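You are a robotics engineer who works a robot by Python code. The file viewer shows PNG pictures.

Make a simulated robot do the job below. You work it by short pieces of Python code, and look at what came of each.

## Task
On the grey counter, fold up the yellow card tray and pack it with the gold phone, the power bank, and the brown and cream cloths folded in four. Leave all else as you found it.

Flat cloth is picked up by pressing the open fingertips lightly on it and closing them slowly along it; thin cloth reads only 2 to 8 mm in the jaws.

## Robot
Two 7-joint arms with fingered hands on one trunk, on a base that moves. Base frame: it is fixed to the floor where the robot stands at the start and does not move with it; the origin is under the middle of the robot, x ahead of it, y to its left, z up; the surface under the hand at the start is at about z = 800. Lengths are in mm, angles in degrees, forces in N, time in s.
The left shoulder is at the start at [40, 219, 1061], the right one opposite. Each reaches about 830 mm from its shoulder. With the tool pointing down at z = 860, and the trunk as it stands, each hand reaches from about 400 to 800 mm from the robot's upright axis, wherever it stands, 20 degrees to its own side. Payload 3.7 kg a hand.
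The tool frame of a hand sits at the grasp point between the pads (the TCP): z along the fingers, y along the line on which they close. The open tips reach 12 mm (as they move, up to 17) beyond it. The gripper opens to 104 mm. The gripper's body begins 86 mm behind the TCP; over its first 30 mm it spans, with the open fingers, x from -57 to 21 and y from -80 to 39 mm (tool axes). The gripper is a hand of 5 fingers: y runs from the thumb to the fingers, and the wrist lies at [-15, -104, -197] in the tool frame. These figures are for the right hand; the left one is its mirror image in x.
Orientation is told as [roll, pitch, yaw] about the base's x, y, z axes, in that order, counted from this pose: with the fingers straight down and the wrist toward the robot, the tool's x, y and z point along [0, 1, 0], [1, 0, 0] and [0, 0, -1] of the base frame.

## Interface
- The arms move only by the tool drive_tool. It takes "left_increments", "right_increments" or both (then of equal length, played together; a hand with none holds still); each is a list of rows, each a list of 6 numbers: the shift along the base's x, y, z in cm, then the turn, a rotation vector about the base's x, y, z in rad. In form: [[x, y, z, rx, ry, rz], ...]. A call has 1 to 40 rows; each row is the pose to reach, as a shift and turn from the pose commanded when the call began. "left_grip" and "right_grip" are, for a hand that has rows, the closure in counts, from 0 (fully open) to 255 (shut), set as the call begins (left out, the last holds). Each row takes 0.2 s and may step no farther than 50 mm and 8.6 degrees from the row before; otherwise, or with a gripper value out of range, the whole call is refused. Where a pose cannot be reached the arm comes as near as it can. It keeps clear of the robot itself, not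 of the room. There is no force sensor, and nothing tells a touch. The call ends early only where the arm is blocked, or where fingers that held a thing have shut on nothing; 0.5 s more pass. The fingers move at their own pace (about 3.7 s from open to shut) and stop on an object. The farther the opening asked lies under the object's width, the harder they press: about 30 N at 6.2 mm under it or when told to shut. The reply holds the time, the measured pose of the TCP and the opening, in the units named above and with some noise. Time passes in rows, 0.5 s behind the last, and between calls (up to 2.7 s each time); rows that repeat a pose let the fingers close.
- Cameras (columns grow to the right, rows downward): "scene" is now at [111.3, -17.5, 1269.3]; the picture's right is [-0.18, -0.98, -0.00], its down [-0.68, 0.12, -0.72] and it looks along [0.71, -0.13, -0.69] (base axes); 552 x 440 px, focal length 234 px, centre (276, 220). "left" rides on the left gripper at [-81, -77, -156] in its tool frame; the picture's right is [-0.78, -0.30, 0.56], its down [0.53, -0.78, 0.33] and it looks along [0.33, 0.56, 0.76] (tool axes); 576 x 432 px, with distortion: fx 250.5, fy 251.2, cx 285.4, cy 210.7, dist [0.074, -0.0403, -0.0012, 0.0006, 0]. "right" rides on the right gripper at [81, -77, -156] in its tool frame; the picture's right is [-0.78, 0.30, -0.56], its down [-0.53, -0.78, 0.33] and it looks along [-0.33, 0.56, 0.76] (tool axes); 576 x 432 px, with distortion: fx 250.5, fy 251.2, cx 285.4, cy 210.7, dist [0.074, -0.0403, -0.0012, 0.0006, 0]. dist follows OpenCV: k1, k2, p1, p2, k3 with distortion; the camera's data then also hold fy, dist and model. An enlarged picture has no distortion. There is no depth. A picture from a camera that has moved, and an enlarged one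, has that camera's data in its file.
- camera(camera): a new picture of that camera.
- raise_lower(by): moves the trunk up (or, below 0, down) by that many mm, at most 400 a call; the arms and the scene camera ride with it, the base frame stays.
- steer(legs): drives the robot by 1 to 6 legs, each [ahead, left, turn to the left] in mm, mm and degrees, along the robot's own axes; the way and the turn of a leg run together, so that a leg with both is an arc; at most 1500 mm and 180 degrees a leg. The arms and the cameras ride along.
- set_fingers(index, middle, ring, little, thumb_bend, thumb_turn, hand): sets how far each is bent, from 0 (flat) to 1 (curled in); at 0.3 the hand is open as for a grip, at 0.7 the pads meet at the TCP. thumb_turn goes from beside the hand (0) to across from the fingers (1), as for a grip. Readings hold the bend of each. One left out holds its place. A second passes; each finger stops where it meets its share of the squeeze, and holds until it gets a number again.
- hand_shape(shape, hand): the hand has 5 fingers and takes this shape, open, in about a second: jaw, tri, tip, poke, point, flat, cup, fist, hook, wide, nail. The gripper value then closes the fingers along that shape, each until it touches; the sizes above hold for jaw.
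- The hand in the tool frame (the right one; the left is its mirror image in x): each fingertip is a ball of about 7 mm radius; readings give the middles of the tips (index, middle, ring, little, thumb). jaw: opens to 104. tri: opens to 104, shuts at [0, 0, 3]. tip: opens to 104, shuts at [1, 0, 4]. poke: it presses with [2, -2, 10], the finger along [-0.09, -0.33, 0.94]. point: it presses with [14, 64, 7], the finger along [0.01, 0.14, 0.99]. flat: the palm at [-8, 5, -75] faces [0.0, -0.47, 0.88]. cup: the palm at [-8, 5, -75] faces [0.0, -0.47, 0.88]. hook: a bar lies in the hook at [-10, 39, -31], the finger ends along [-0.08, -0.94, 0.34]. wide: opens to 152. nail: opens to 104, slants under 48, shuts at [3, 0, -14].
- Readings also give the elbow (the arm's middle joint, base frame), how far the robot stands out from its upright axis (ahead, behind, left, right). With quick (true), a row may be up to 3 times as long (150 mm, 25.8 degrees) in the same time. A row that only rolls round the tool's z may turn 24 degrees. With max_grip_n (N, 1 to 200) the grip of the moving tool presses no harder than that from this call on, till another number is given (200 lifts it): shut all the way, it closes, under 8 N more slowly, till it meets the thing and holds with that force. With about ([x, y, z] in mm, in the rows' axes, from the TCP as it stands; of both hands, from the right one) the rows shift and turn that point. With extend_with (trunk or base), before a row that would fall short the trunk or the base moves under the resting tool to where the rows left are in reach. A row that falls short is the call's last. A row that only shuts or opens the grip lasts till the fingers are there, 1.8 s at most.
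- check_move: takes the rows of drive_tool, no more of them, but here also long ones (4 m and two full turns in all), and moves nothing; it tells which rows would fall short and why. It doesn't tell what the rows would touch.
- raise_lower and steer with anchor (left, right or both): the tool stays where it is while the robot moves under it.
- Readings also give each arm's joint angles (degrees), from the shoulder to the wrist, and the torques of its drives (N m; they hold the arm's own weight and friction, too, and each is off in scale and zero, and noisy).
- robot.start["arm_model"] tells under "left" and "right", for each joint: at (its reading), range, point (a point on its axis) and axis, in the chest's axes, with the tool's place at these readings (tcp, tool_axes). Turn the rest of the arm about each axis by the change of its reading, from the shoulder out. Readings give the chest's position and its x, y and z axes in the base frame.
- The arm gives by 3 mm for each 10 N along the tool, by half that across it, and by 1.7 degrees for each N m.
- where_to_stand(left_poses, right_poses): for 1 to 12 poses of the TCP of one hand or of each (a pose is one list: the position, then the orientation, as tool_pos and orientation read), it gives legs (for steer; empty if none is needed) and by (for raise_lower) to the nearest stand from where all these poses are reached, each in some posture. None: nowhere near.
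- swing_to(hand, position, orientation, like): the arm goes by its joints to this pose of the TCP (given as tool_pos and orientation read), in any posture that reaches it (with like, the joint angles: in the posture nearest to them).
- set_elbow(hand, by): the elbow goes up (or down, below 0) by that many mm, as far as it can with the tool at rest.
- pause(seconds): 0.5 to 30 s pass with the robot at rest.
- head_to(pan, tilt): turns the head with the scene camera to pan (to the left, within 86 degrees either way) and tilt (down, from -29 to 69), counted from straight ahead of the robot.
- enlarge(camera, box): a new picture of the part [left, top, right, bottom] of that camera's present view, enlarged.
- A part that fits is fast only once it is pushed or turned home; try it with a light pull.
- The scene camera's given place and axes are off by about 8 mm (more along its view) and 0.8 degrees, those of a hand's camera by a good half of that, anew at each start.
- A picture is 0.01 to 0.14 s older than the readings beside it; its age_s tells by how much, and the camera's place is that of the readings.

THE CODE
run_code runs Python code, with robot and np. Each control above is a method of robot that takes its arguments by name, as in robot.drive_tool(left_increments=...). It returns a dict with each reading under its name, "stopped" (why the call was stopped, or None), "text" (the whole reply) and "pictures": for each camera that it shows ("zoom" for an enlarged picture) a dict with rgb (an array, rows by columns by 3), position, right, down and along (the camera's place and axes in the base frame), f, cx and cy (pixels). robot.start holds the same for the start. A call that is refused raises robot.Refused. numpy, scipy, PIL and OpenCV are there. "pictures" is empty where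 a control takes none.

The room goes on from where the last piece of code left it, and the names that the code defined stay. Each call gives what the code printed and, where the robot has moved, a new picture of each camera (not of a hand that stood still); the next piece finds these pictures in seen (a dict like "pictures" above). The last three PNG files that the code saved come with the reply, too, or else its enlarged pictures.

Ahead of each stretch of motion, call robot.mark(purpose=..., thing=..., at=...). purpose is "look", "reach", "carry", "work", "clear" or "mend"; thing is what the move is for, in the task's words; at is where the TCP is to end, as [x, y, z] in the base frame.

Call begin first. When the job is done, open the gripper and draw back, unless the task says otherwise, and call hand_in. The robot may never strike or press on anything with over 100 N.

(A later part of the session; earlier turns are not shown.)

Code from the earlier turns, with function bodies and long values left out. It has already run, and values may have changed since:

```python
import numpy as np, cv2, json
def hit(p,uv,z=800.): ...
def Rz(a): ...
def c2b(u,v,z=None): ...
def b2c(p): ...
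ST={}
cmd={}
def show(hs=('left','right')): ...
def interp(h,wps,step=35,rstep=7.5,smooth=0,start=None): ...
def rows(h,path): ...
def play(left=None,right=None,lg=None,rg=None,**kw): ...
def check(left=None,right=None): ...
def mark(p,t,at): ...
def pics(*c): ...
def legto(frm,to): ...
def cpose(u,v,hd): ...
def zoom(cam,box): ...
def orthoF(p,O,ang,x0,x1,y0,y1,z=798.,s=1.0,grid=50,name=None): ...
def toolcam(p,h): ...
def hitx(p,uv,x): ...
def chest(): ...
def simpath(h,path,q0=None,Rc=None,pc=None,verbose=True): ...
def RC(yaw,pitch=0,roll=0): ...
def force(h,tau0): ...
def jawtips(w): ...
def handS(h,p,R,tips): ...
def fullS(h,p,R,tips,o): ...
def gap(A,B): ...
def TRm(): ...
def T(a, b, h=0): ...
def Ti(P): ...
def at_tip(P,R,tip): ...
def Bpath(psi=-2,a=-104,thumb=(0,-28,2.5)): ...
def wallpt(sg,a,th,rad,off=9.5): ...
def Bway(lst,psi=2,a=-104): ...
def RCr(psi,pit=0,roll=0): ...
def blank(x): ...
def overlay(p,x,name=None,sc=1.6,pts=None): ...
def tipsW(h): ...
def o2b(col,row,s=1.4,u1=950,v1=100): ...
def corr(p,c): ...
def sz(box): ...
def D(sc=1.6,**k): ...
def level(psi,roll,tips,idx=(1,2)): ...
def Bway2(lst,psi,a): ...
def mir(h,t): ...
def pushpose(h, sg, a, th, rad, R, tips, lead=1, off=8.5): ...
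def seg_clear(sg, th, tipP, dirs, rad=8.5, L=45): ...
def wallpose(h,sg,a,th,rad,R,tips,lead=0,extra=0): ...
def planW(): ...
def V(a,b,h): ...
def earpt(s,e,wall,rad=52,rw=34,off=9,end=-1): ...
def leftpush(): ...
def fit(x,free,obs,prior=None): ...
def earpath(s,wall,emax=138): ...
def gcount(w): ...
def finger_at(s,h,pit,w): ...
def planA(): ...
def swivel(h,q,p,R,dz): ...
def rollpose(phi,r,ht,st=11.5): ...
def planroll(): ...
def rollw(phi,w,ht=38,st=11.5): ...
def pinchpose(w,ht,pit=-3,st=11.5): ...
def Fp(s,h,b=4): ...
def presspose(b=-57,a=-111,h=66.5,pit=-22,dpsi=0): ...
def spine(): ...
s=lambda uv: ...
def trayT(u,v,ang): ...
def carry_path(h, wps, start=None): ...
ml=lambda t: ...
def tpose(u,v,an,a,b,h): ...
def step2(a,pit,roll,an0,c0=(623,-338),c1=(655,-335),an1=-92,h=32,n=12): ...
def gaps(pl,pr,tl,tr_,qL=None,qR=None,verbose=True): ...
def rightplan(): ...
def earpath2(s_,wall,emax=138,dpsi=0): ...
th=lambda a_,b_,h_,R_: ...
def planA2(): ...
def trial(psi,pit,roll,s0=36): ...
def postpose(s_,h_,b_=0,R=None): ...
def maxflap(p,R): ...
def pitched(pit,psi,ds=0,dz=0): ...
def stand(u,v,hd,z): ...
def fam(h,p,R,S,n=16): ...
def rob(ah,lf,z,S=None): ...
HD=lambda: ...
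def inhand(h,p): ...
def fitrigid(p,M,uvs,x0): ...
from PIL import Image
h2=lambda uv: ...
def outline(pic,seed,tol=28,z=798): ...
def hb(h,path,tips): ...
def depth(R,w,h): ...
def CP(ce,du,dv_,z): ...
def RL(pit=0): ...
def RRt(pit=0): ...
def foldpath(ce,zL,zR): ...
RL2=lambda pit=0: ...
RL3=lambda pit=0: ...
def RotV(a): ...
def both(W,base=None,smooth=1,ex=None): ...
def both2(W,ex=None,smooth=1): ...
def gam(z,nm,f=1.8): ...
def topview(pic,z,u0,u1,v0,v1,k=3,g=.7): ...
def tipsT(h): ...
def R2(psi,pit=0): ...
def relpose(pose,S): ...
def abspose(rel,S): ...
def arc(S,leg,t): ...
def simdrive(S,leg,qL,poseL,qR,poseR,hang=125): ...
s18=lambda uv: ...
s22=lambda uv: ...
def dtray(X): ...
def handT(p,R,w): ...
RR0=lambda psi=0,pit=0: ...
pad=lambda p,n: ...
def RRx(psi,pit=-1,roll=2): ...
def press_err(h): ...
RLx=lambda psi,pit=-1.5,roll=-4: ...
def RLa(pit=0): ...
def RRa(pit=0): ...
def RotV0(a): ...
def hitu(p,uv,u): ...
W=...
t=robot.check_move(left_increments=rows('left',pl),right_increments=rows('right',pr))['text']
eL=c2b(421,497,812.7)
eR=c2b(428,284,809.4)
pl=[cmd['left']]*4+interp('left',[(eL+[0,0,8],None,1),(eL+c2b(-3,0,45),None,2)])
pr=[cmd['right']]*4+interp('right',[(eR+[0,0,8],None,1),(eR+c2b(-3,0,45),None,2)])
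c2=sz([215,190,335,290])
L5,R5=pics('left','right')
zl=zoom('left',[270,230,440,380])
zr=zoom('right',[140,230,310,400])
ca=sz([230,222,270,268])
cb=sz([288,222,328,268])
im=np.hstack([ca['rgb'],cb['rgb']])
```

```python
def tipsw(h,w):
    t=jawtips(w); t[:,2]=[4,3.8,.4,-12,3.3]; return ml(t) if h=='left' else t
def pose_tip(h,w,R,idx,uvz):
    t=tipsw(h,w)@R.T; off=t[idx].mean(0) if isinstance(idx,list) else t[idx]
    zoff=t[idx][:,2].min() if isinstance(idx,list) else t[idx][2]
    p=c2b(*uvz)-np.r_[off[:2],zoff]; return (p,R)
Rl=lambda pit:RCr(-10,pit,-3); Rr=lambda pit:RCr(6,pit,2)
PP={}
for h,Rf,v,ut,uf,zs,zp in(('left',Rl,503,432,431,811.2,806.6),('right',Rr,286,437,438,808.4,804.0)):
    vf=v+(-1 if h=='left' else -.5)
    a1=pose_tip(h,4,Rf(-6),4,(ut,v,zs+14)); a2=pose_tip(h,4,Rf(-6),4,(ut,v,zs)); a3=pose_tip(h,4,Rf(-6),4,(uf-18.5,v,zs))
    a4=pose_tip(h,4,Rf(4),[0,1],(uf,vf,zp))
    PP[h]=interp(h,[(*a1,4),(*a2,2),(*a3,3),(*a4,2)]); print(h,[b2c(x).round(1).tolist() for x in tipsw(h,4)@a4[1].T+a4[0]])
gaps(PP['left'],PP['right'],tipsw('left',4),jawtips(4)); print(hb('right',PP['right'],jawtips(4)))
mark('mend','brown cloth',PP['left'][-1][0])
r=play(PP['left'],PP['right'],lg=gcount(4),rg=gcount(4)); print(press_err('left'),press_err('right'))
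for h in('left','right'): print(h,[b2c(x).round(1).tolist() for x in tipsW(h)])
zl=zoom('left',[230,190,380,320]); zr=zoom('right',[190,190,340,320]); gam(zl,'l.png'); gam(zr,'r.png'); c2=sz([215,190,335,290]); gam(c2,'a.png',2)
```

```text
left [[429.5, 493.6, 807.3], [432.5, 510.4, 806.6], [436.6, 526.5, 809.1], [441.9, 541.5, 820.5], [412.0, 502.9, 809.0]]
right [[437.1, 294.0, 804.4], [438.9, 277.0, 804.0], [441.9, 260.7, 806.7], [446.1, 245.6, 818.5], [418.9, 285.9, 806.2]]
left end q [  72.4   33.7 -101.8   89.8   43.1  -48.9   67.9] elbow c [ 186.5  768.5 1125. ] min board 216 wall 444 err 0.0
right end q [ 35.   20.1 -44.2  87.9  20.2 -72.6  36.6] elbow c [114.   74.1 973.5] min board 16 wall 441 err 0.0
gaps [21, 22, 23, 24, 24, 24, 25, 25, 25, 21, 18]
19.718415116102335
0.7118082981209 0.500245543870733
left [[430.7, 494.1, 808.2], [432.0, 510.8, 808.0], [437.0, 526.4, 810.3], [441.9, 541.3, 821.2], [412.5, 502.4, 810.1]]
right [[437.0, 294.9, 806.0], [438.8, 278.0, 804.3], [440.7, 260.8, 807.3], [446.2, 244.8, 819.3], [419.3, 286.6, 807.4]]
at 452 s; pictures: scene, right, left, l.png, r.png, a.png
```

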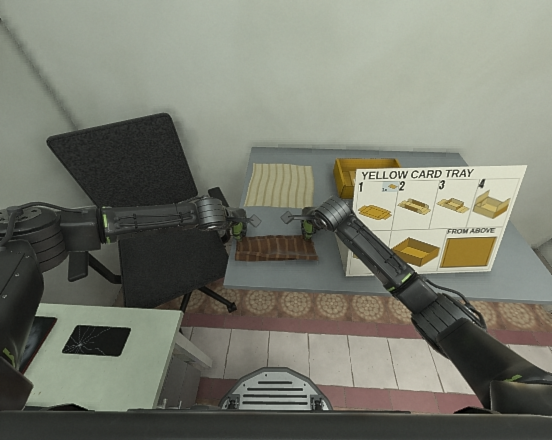

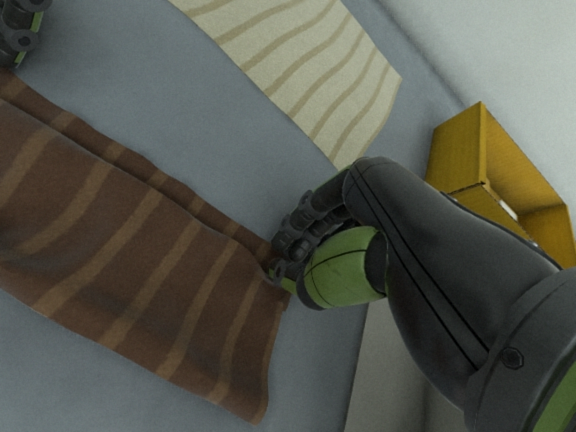

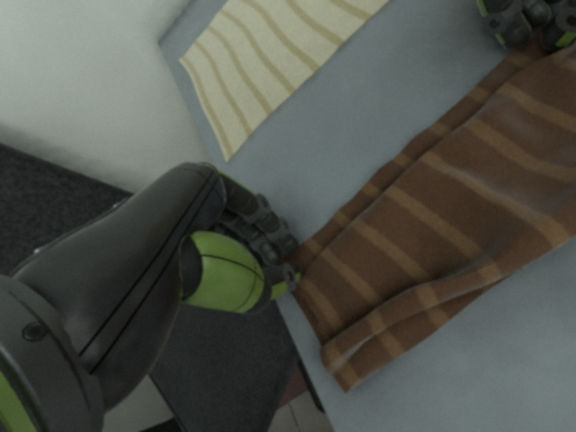

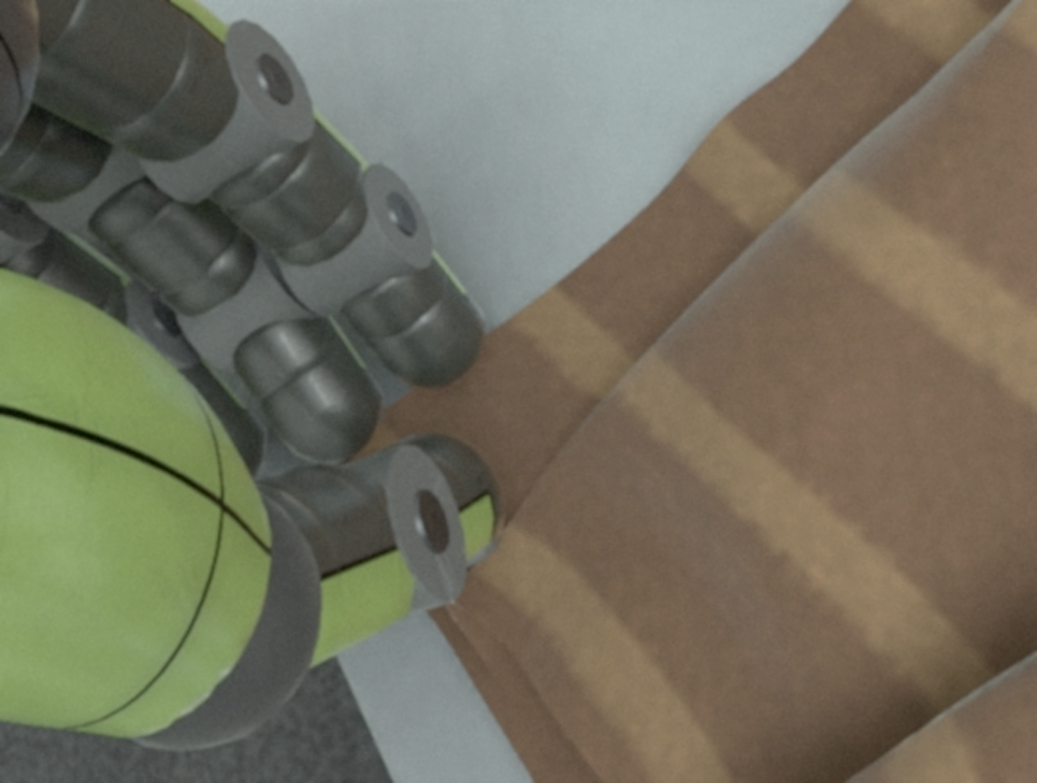

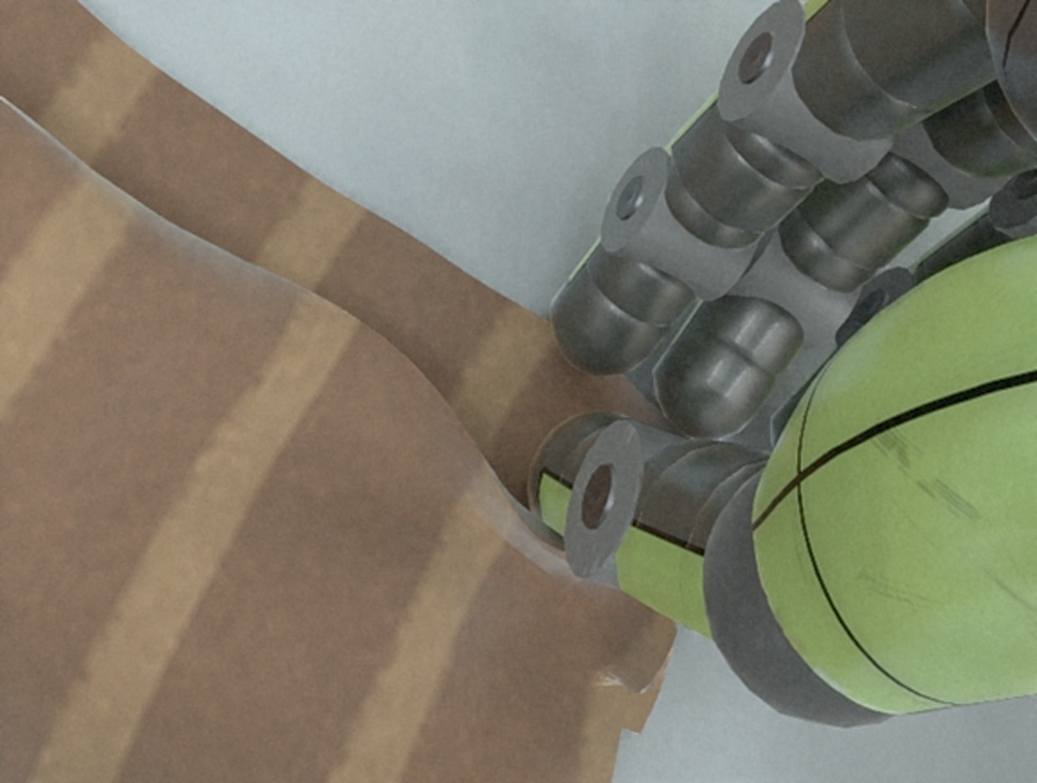

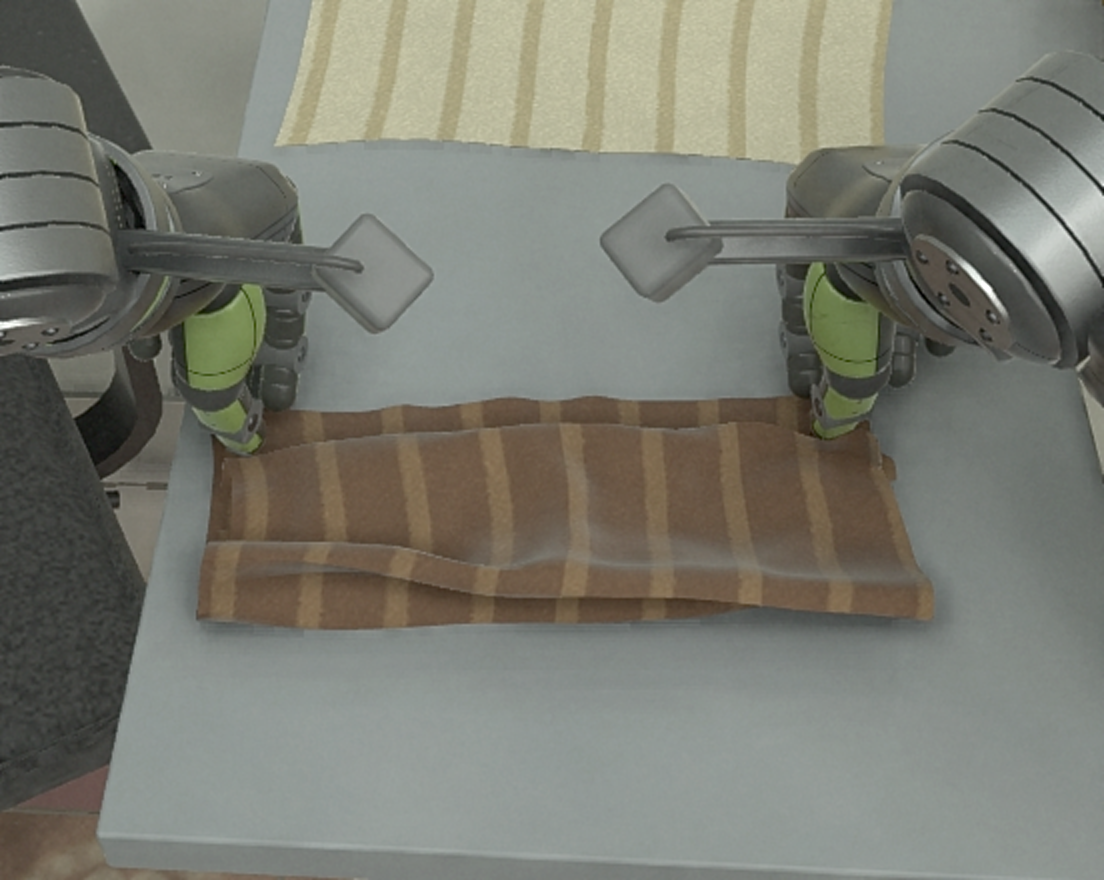

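```python
print('L',[b2c(hit(zl,s18(uv),801)[0]).round(1).tolist() for uv in [(488,333),(385,408),(553,286),(503,527)]])
print('R',[b2c(hit(zr,s18(uv),798)[0]).round(1).tolist() for uv in [(552,318),(622,375),(657,404),(500,485)]])
```

```text
L [[427.8, 489.9, 801.0], [429.0, 507.4, 801.0], [427.0, 479.2, 801.0], [406.3, 501.7, 801.0]]
R [[436.1, 299.8, 798.0], [435.5, 287.5, 798.0], [435.1, 281.2, 798.0], [413.9, 295.2, 798.0]]
at 452 s; pictures: none, as the robot has not moved
```

```python
P1={};P2={};P3={}
for h,Rf,vf,uf,zp in(('left',Rl,502,423.7,805.9),('right',Rr,285.5,431,803.1)):
    p0,Rq=cmd[h]; a=pose_tip(h,4,Rf(5),[0,1],(uf,vf,zp))
    P1[h]=interp(h,[(p0+[0,0,13],Rq,1),(a[0]+[0,0,13],a[1],1),(*a,2)])
    P2[h]=[pose_tip(h,w,Rf(pi),[0,1],(uf,vf,zp)) for w,pi in((12,4),(18,3),(24,2.5),(29,2),(31,2))]
    P3[h]=[pose_tip(h,31,Rf(-1.5),[0,1],(uf,vf,zp+.3))]
mark('mend','brown cloth',P3['left'][-1][0])
r=play(P1['left'],P1['right']); print(press_err('left'),press_err('right'))
r=play(P2['left'],P2['right'],lg=gcount(31),rg=gcount(31)); print(press_err('left'),press_err('right'))
for h in('left','right'): print(h,[b2c(x).round(1).tolist() for x in tipsW(h)])
zl=zoom('left',[230,190,380,320]); zr=zoom('right',[190,190,340,320]); gam(zl,'l.png'); gam(zr,'r.png'); c2=sz([215,190,335,290]); gam(c2,'a.png',2)
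```

```text
1.8606258899008026 1.7489478837038632
0.6476614006645605 1.9359735111573855
left [[417.0, 494.2, 808.3], [424.3, 510.0, 807.6], [424.1, 526.5, 810.4], [430.2, 542.9, 820.3], [393.7, 503.9, 811.8]]
right [[429.2, 294.8, 805.0], [431.8, 278.0, 805.6], [434.9, 261.8, 808.0], [439.3, 247.3, 820.1], [388.9, 283.9, 808.1]]
at 455 s; pictures: scene, right, left, l.png, r.png, a.png
```

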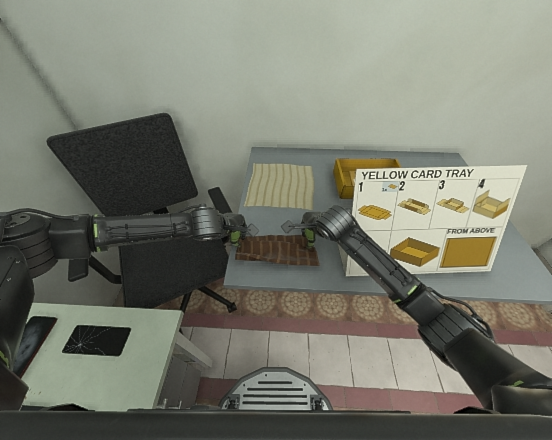

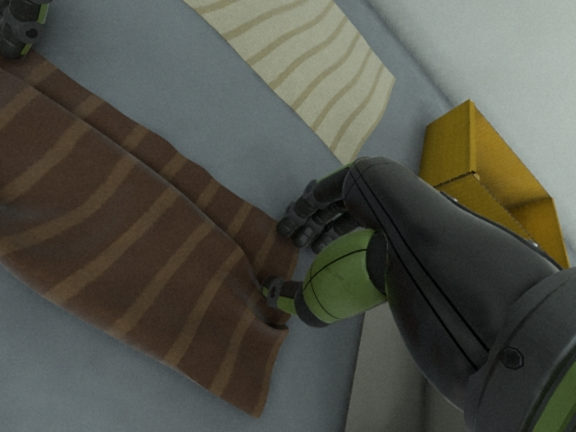

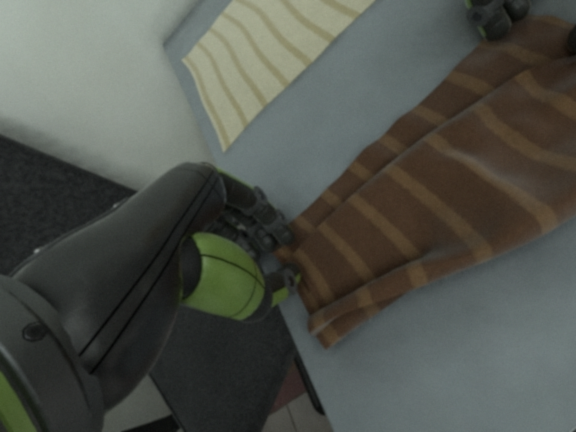

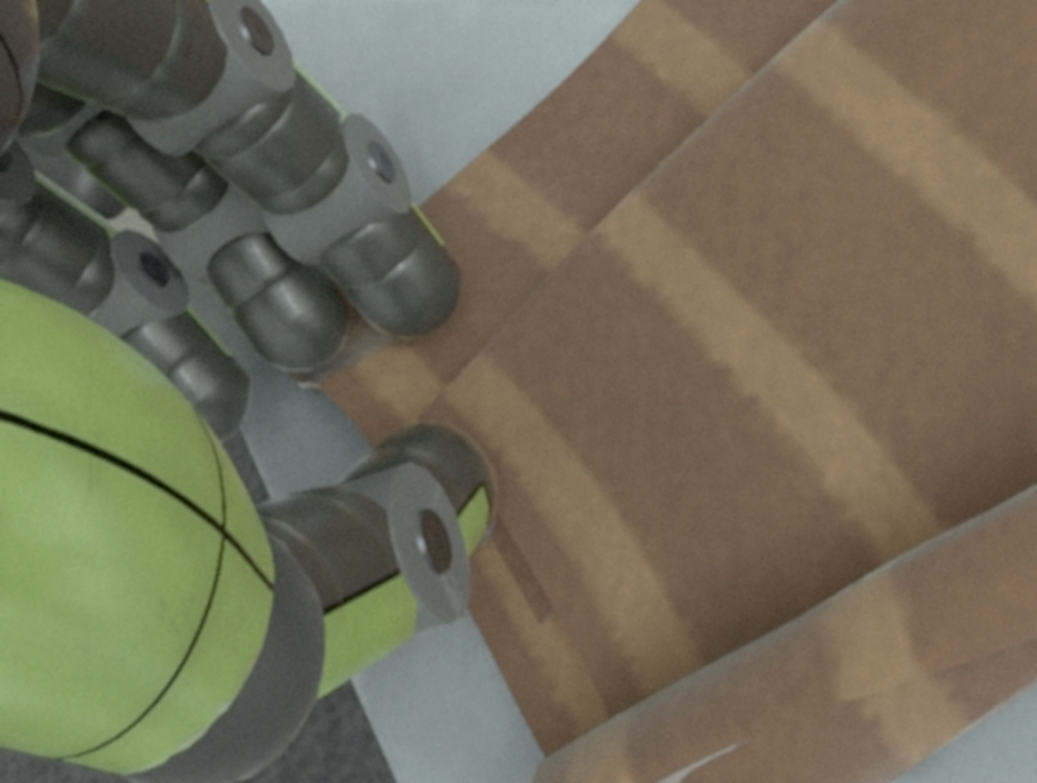

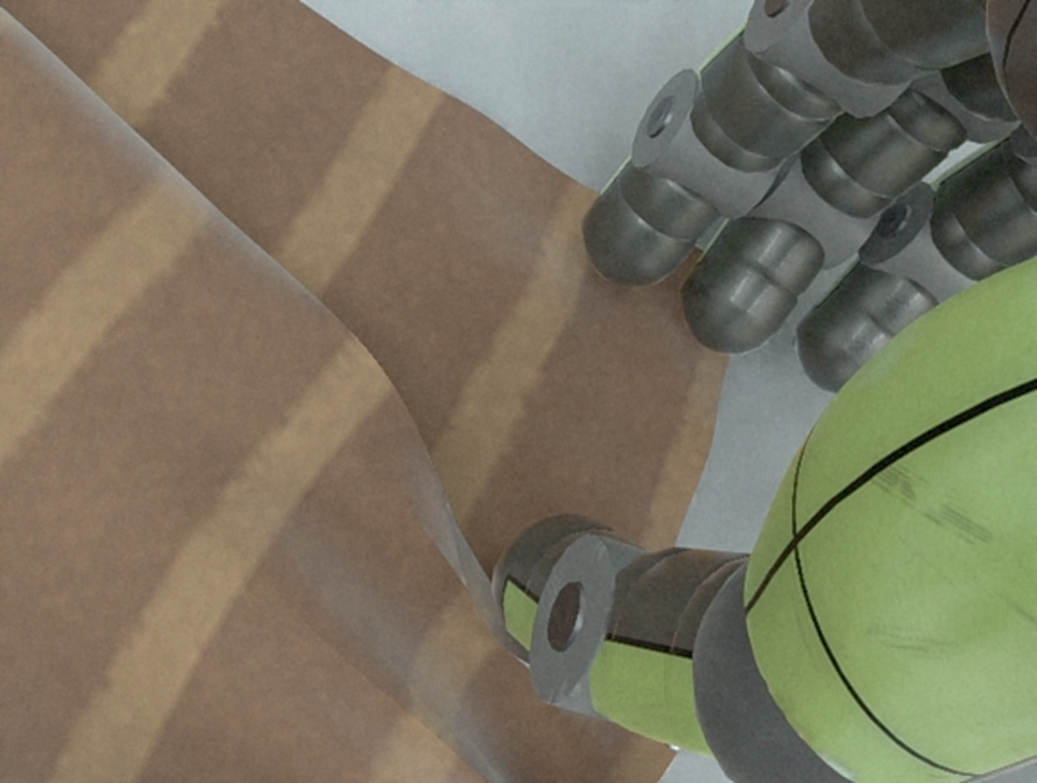

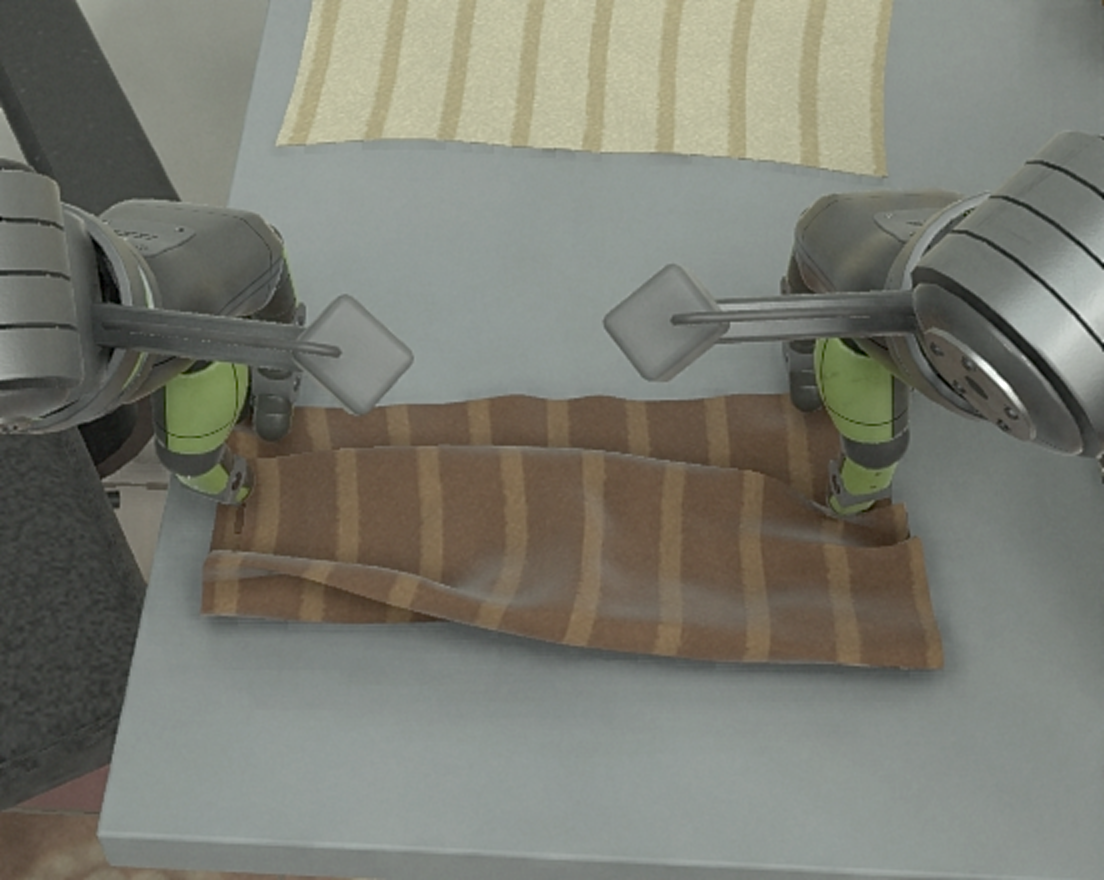

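```python
zl=zoom('left',[230,190,380,320]); gam(zl,'l.png'); c2=sz([225,215,275,270]); gam(c2,'a.png',2)
print(ST['left_width'],ST['left_bend'],ST['left_fingertips'])
```

```text
24.8 [0.63, 0.6, 0.62, 0.61, 0.65, 1.0] [[-6.4, 17.2, 3.1], [10.5, 21.6, 2.7], [26.5, 18.4, -0.8], [43.1, 21.1, -11.8], [-1.1, -7.6, 0.3]]
at 455 s; pictures: l.png, a.png
```

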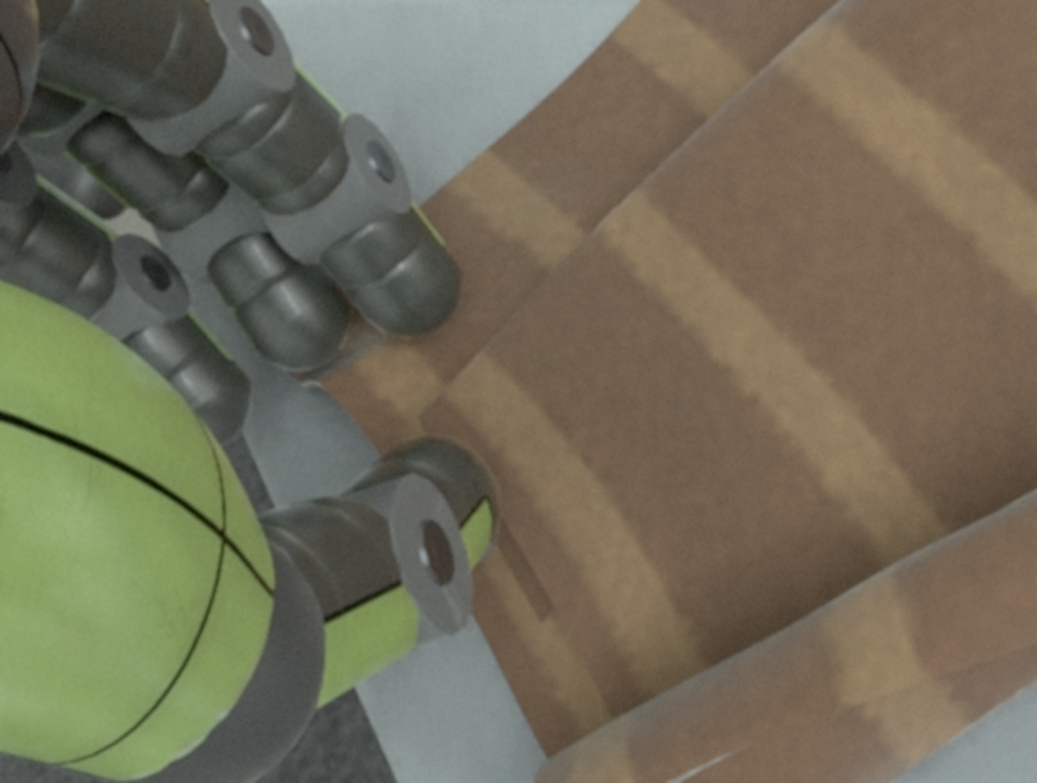

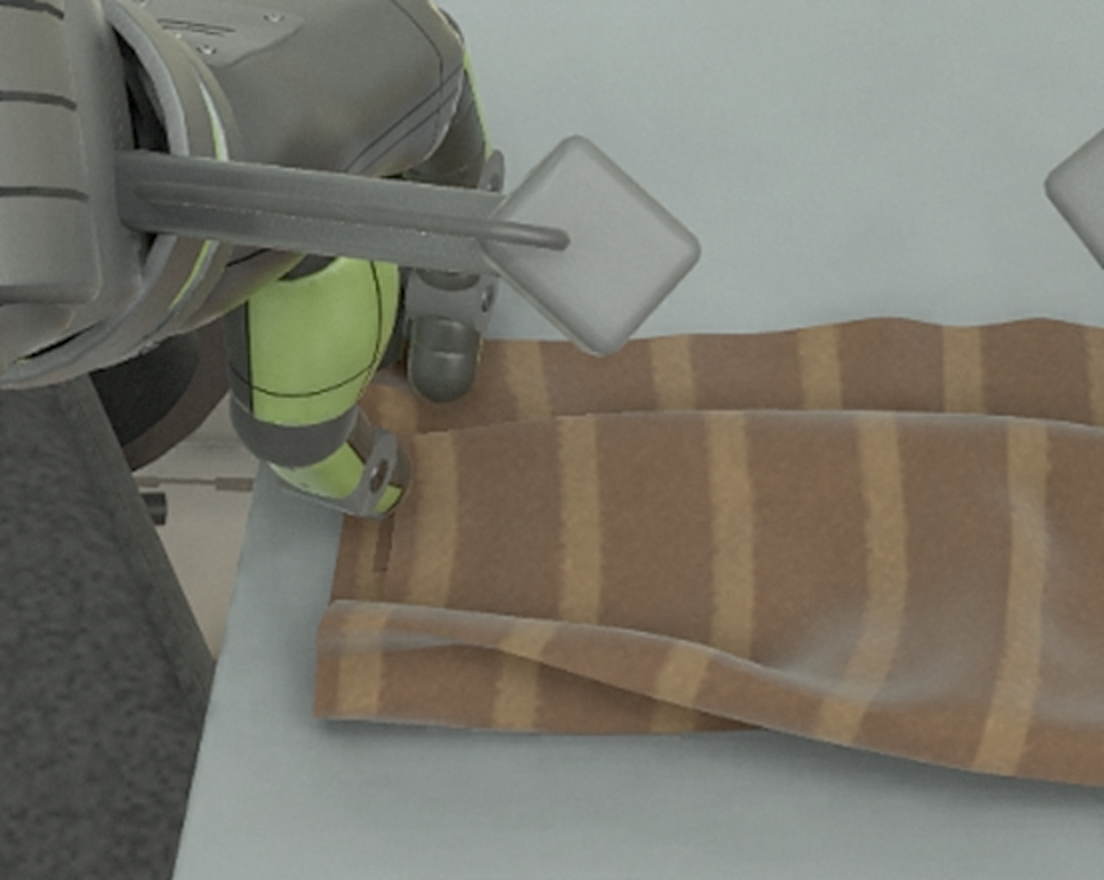

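```python
for nm,uv in [('side edge',(470,605)),('side edge2',(375,450)),('corner',(305,382)),('flap corner',(545,620)),('top edge',(556,612)),('hem corner',(418,420)),('far edge',(425,203)),('side3',(545,750))]: print(nm,b2c(hit(zl,s18(uv),801.5)[0]).round(1))
```

```text
side edge [380.  512.1 801.5]
side edge2 [404.4 513.2 801.5]
corner [419.  517.4 801.5]
flap corner [373.  504.7 801.5]
top edge [373.  503.  801.5]
hem corner [403.8 506.  801.5]
far edge [428.4 489.4 801.5]
side3 [361.1 512.7 801.5]
at 455 s; pictures: none, as the robot has not moved
```

```python
RS=RCr(-81,-1,0.5); a=pose_tip('left',26,RS,4,(419,508,806.0)); print([b2c(x).round(1).tolist() for x in tipsw('left',26)@RS.T+a[0]])
p0,Rq=cmd['left']
pl=interp('left',[(p0+[0,0,18],Rq,1),(a[0]+[0,0,22],RS,9),(a[0]+[0,0,8],RS,1),(a[0],RS,2)])
pr=P3['right']
gaps(pl,pr,tipsw('left',26),jawtips(31))
mark('mend','brown cloth',a[0])
r=play(pl[:1],pr,lg=gcount(26))
r=play(pl[1:],pr,rg=255,max_grip_n=15); print(press_err('left'),press_err('right')); pS=a
for h in('left','right'): print(h,[b2c(x).round(1).tolist() for x in tipsW(h)])
zr=zoom('right',[190,190,340,320]); gam(zr,'r.png'); c2=sz([225,215,275,270]); gam(c2,'a.png',2); zl=zoom('left',[230,190,380,340]); gam(zl,'l.png')
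```

```text
[[419.5, 466.6, 806.0], [436.3, 469.2, 806.3], [452.7, 470.9, 809.9], [467.5, 472.7, 822.4], [419.0, 508.0, 806.0]]
left end q [ 71.5  29.6 -98.3  65.6 118.4 -43.6 -64.2] elbow c [ 195.   748.4 1119. ] min board 226 wall 427 err 0.0
right end q [ 28.7  22.7 -43.7  96.1  13.6 -69.8  40.3] elbow c [ 83.8  60.1 958.9] min board 19 wall 472 err 0.0
gaps [28, 38, 49, 61, 74, 86, 99, 111, 124, 130, 127, 134, 136, 138]
3.03414166076891 2.708344310859502
left [[420.5, 466.6, 809.3], [436.9, 469.5, 809.3], [453.2, 471.4, 813.8], [469.1, 472.6, 826.1], [419.7, 507.7, 808.8]]
right [[410.7, 292.7, 806.4], [411.1, 276.8, 805.6], [411.4, 260.1, 808.8], [415.7, 245.1, 820.2], [402.4, 285.7, 806.6]]
at 459 s; pictures: scene, right, left, r.png, a.png, l.png
```

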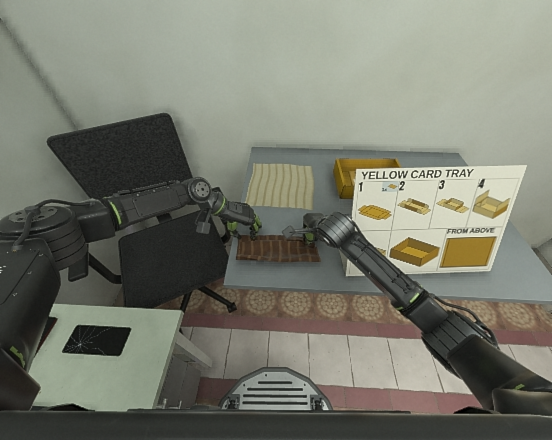

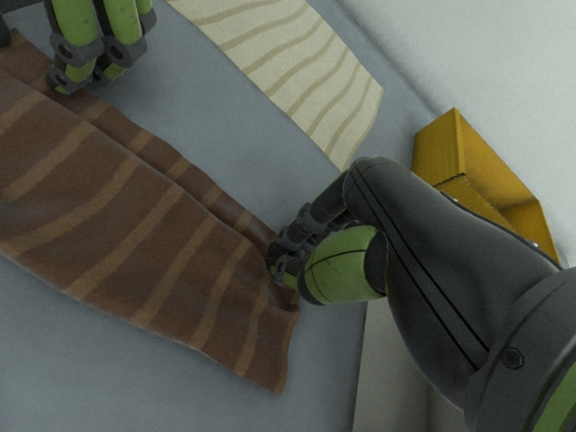

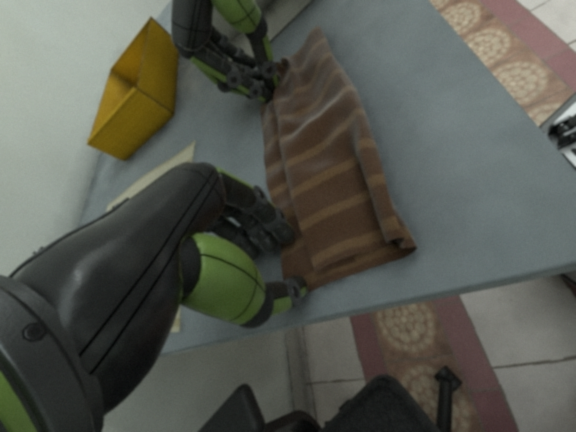

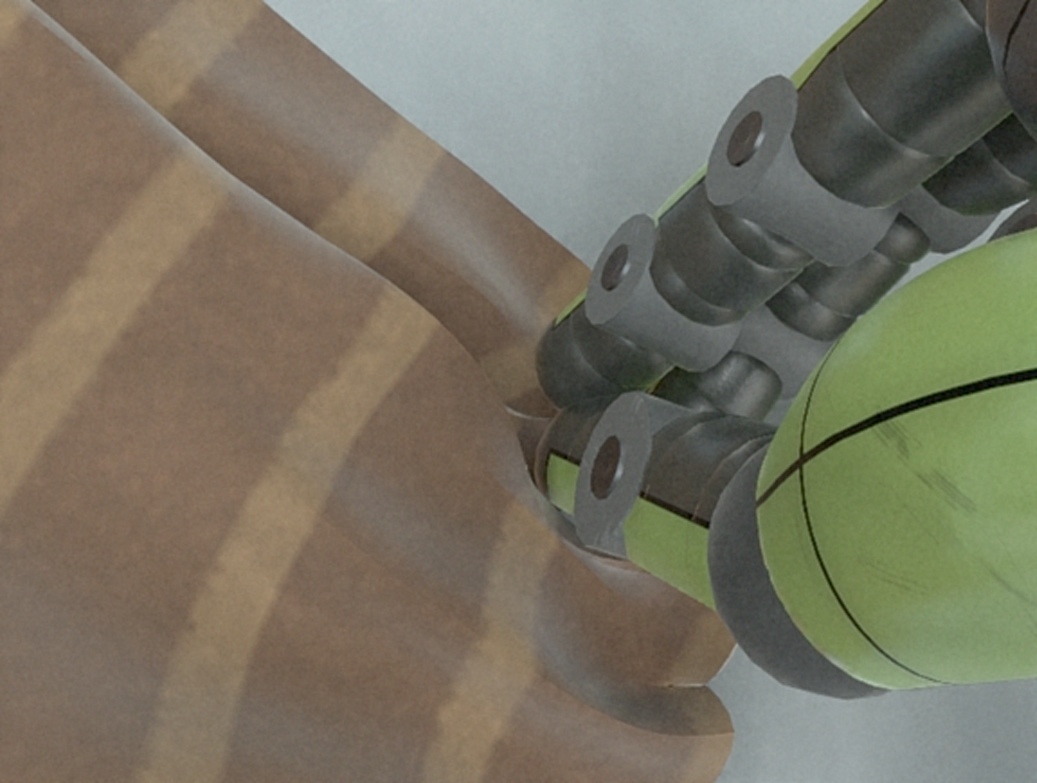

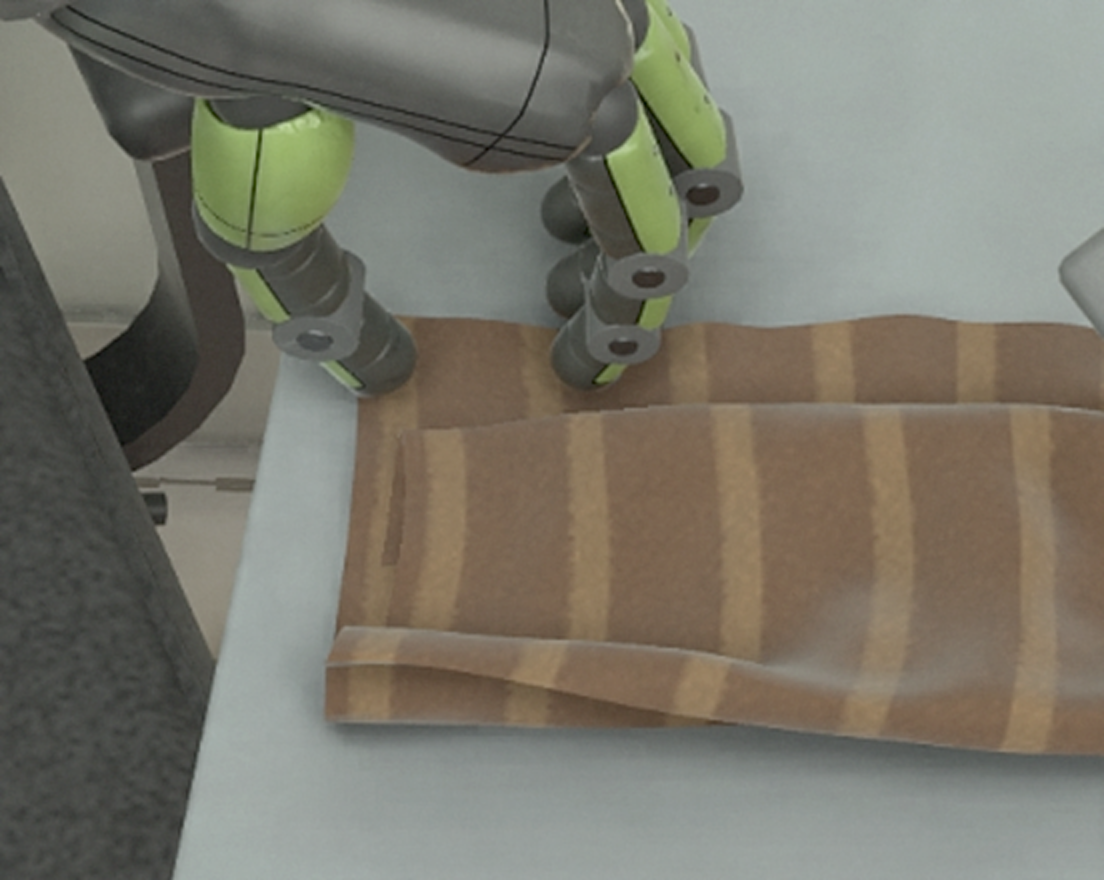

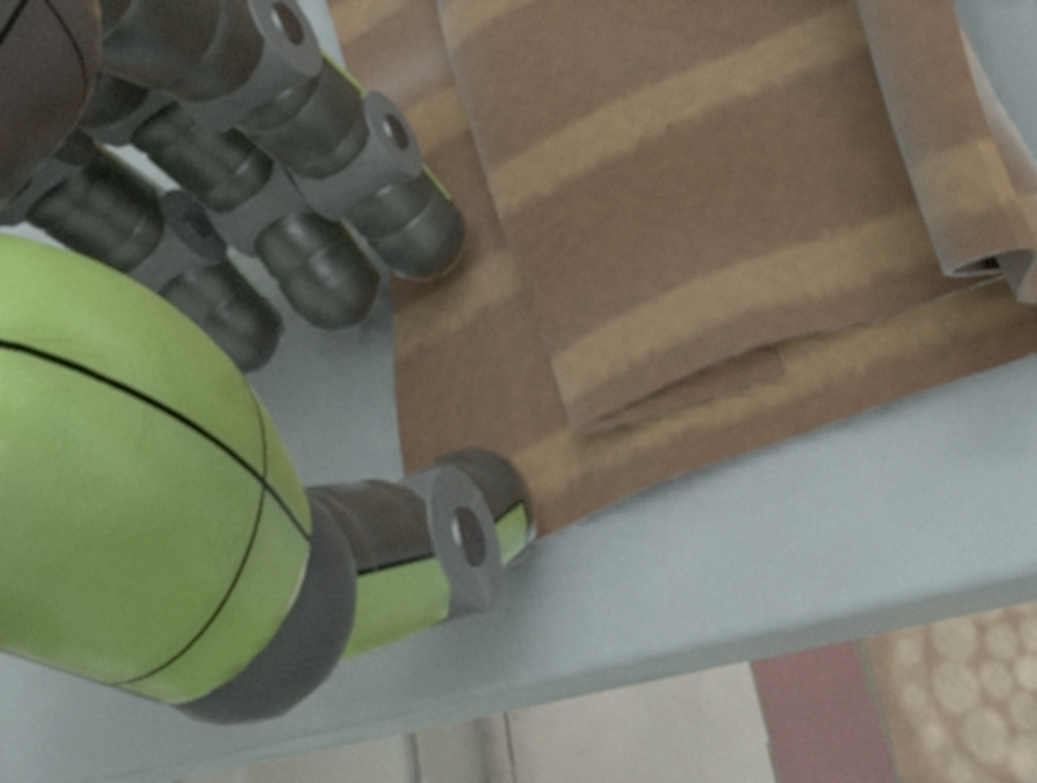

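```python
mark('mend','brown cloth',pS[0])
r=play([(pS[0],RCr(-81,-1.5,.5))]*6,None,lg=255,max_grip_n=15); print(ST['left_fingertips'],b2c(cmd['left'][0]).round(),b2c(cmd['right'][0]).round())
RLs=lambda pit=0: RotV0(pit)@RCr(-84,-3,0)
RRs=lambda psi,pit: RotV0(pit)@RCr(psi,-1,2)
pl=interp('left',[(c2b(421,487,850),RLs(0),2),(c2b(415,485,950),RLs(-5),4),(c2b(372,484,1045),RLs(-12),4),(c2b(325,484,1085),RLs(-15),3)],smooth=1)
pr=interp('right',[(c2b(406,289,840),RRs(4,0),2),(c2b(405,292,930),RRs(-3,-6),4),(c2b(366,291,1022),RRs(-12,-13),4),(c2b(322,290,1060),RRs(-18,-17),3)],smooth=1)
gaps(pl,pr,tipsw('left',0),jawtips(0)); print(hb('right',pr,jawtips(0)))
t=robot.check_move(left_increments=rows('left',pl),right_increments=rows('right',pr))['text']; print(t[:300])
if t.startswith('every'):
    mark('mend','brown cloth',pl[-1][0])
    r=play(pl,pr); show()
    c2=sz([195,150,355,300]); gam(c2,'a.png',2)
```

```text
[[-5.7, 0.9, 3.5], [10.5, 1.4, 6.2], [26.5, 0.3, 0.5], [43.5, 1.8, -12.5], [-0.5, -7.0, 5.2]] [422. 487. 810.] [408. 286. 807.]
left end q [102.6  53.  -94.  115.9 104.1 -48.7 -28.6] elbow c [ 126.1  850.1 1256. ] min board 266 wall 426 err 0.0
right end q [  25.1  -11.5  -27.3  135.5  -34.1 -113.    22.5] elbow c [ 73.7 241.9 940.5] min board 22 wall 473 err 17.6
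gaps [133, 129, 123, 118, 113, 108, 103, 99, 94, 89, 86, 82, 79]
28.980816220565004
every row is in reach
left fingertips at the last pose, as now bent (base frame): [[402.0, 415.0, 1079.0], [421.0, 413.0, 1083.0], [434.0, 415.0, 1092.0], [447.0, 413.0, 1108.0], [411.0, 420.0, 1081.0]]
right fingertips at the last pose, as now bent (base frame): [[376.0, 231.0, 1058.0], [367.0, 218
t 464.5 stopped None base [-42.2, 403.9, -10.1] chest z 1212.7
left pos [ 407.9  416.8 1085.8] c [ 325.1  484.2 1085.8] ori [14.9, -4.4, -95.4] err [0.1 0.1 0.8] w 0.0 jaw
    q [103.2, 53.4, -94.3, 116.5, 104.2, -48.7, -28.2] elbow c [ 124.2  849.9 1258.9] clear board 307 wall 548
right pos [ 369.1  226.7 1059.9] c [ 321.6  290.2 1059.9] ori [7.2, -17.0, -29.3] err [-0.4  0.2 -0.1] w 0.0 jaw
    q [79.8, 32.3, -79.5, 135.9, 32.4, -115.5, 105.0] elbow c [ 202.5   16.2 1168.2] clear board 155 wall 591
at 465 s; pictures: scene, right, left, a.png
```

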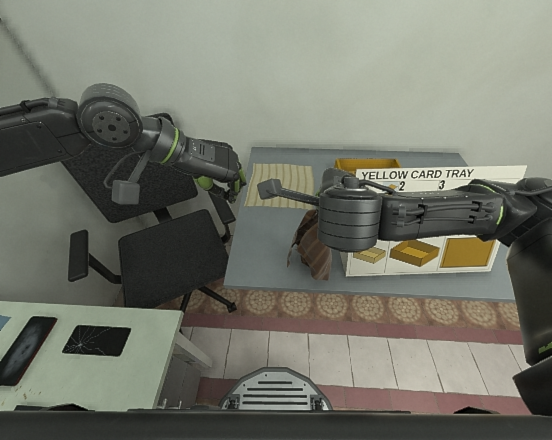

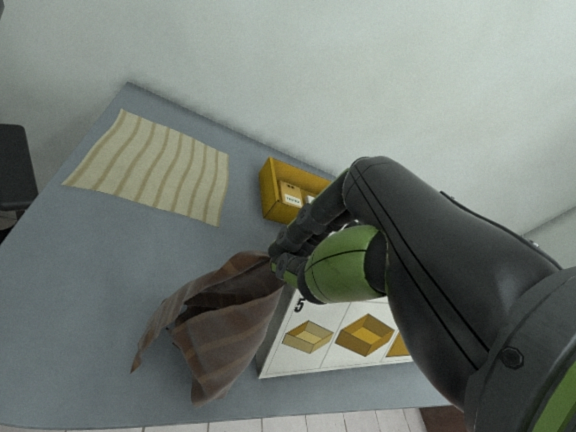

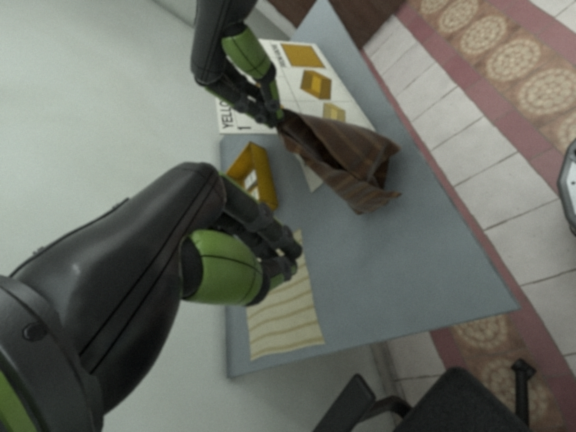

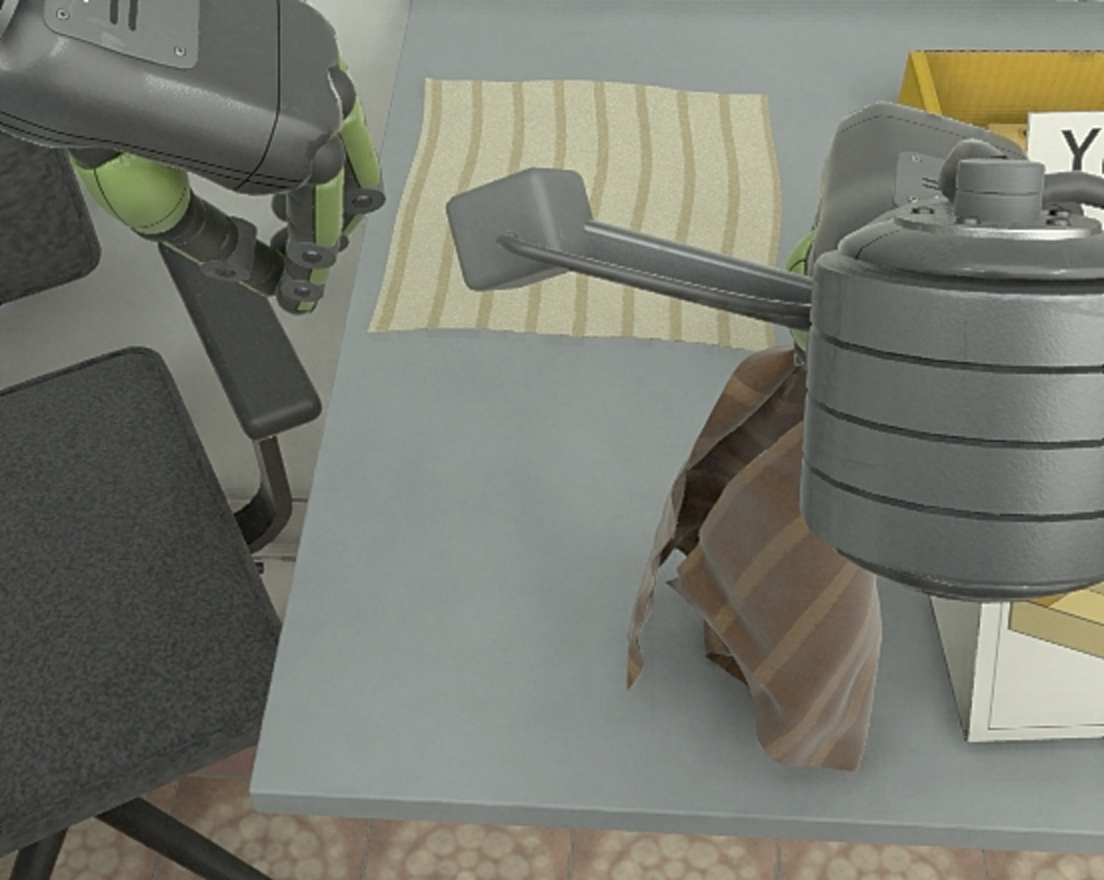

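```python
zl=zoom('left',[255,85,425,225]); zr=zoom('right',[110,235,320,410]); gam(zl,'l.png'); gam(zr,'r.png'); c3=sz([275,205,350,290]); gam(c3,'a.png',2.2)
```

```text
at 467 s; pictures: l.png, r.png, a.png
```

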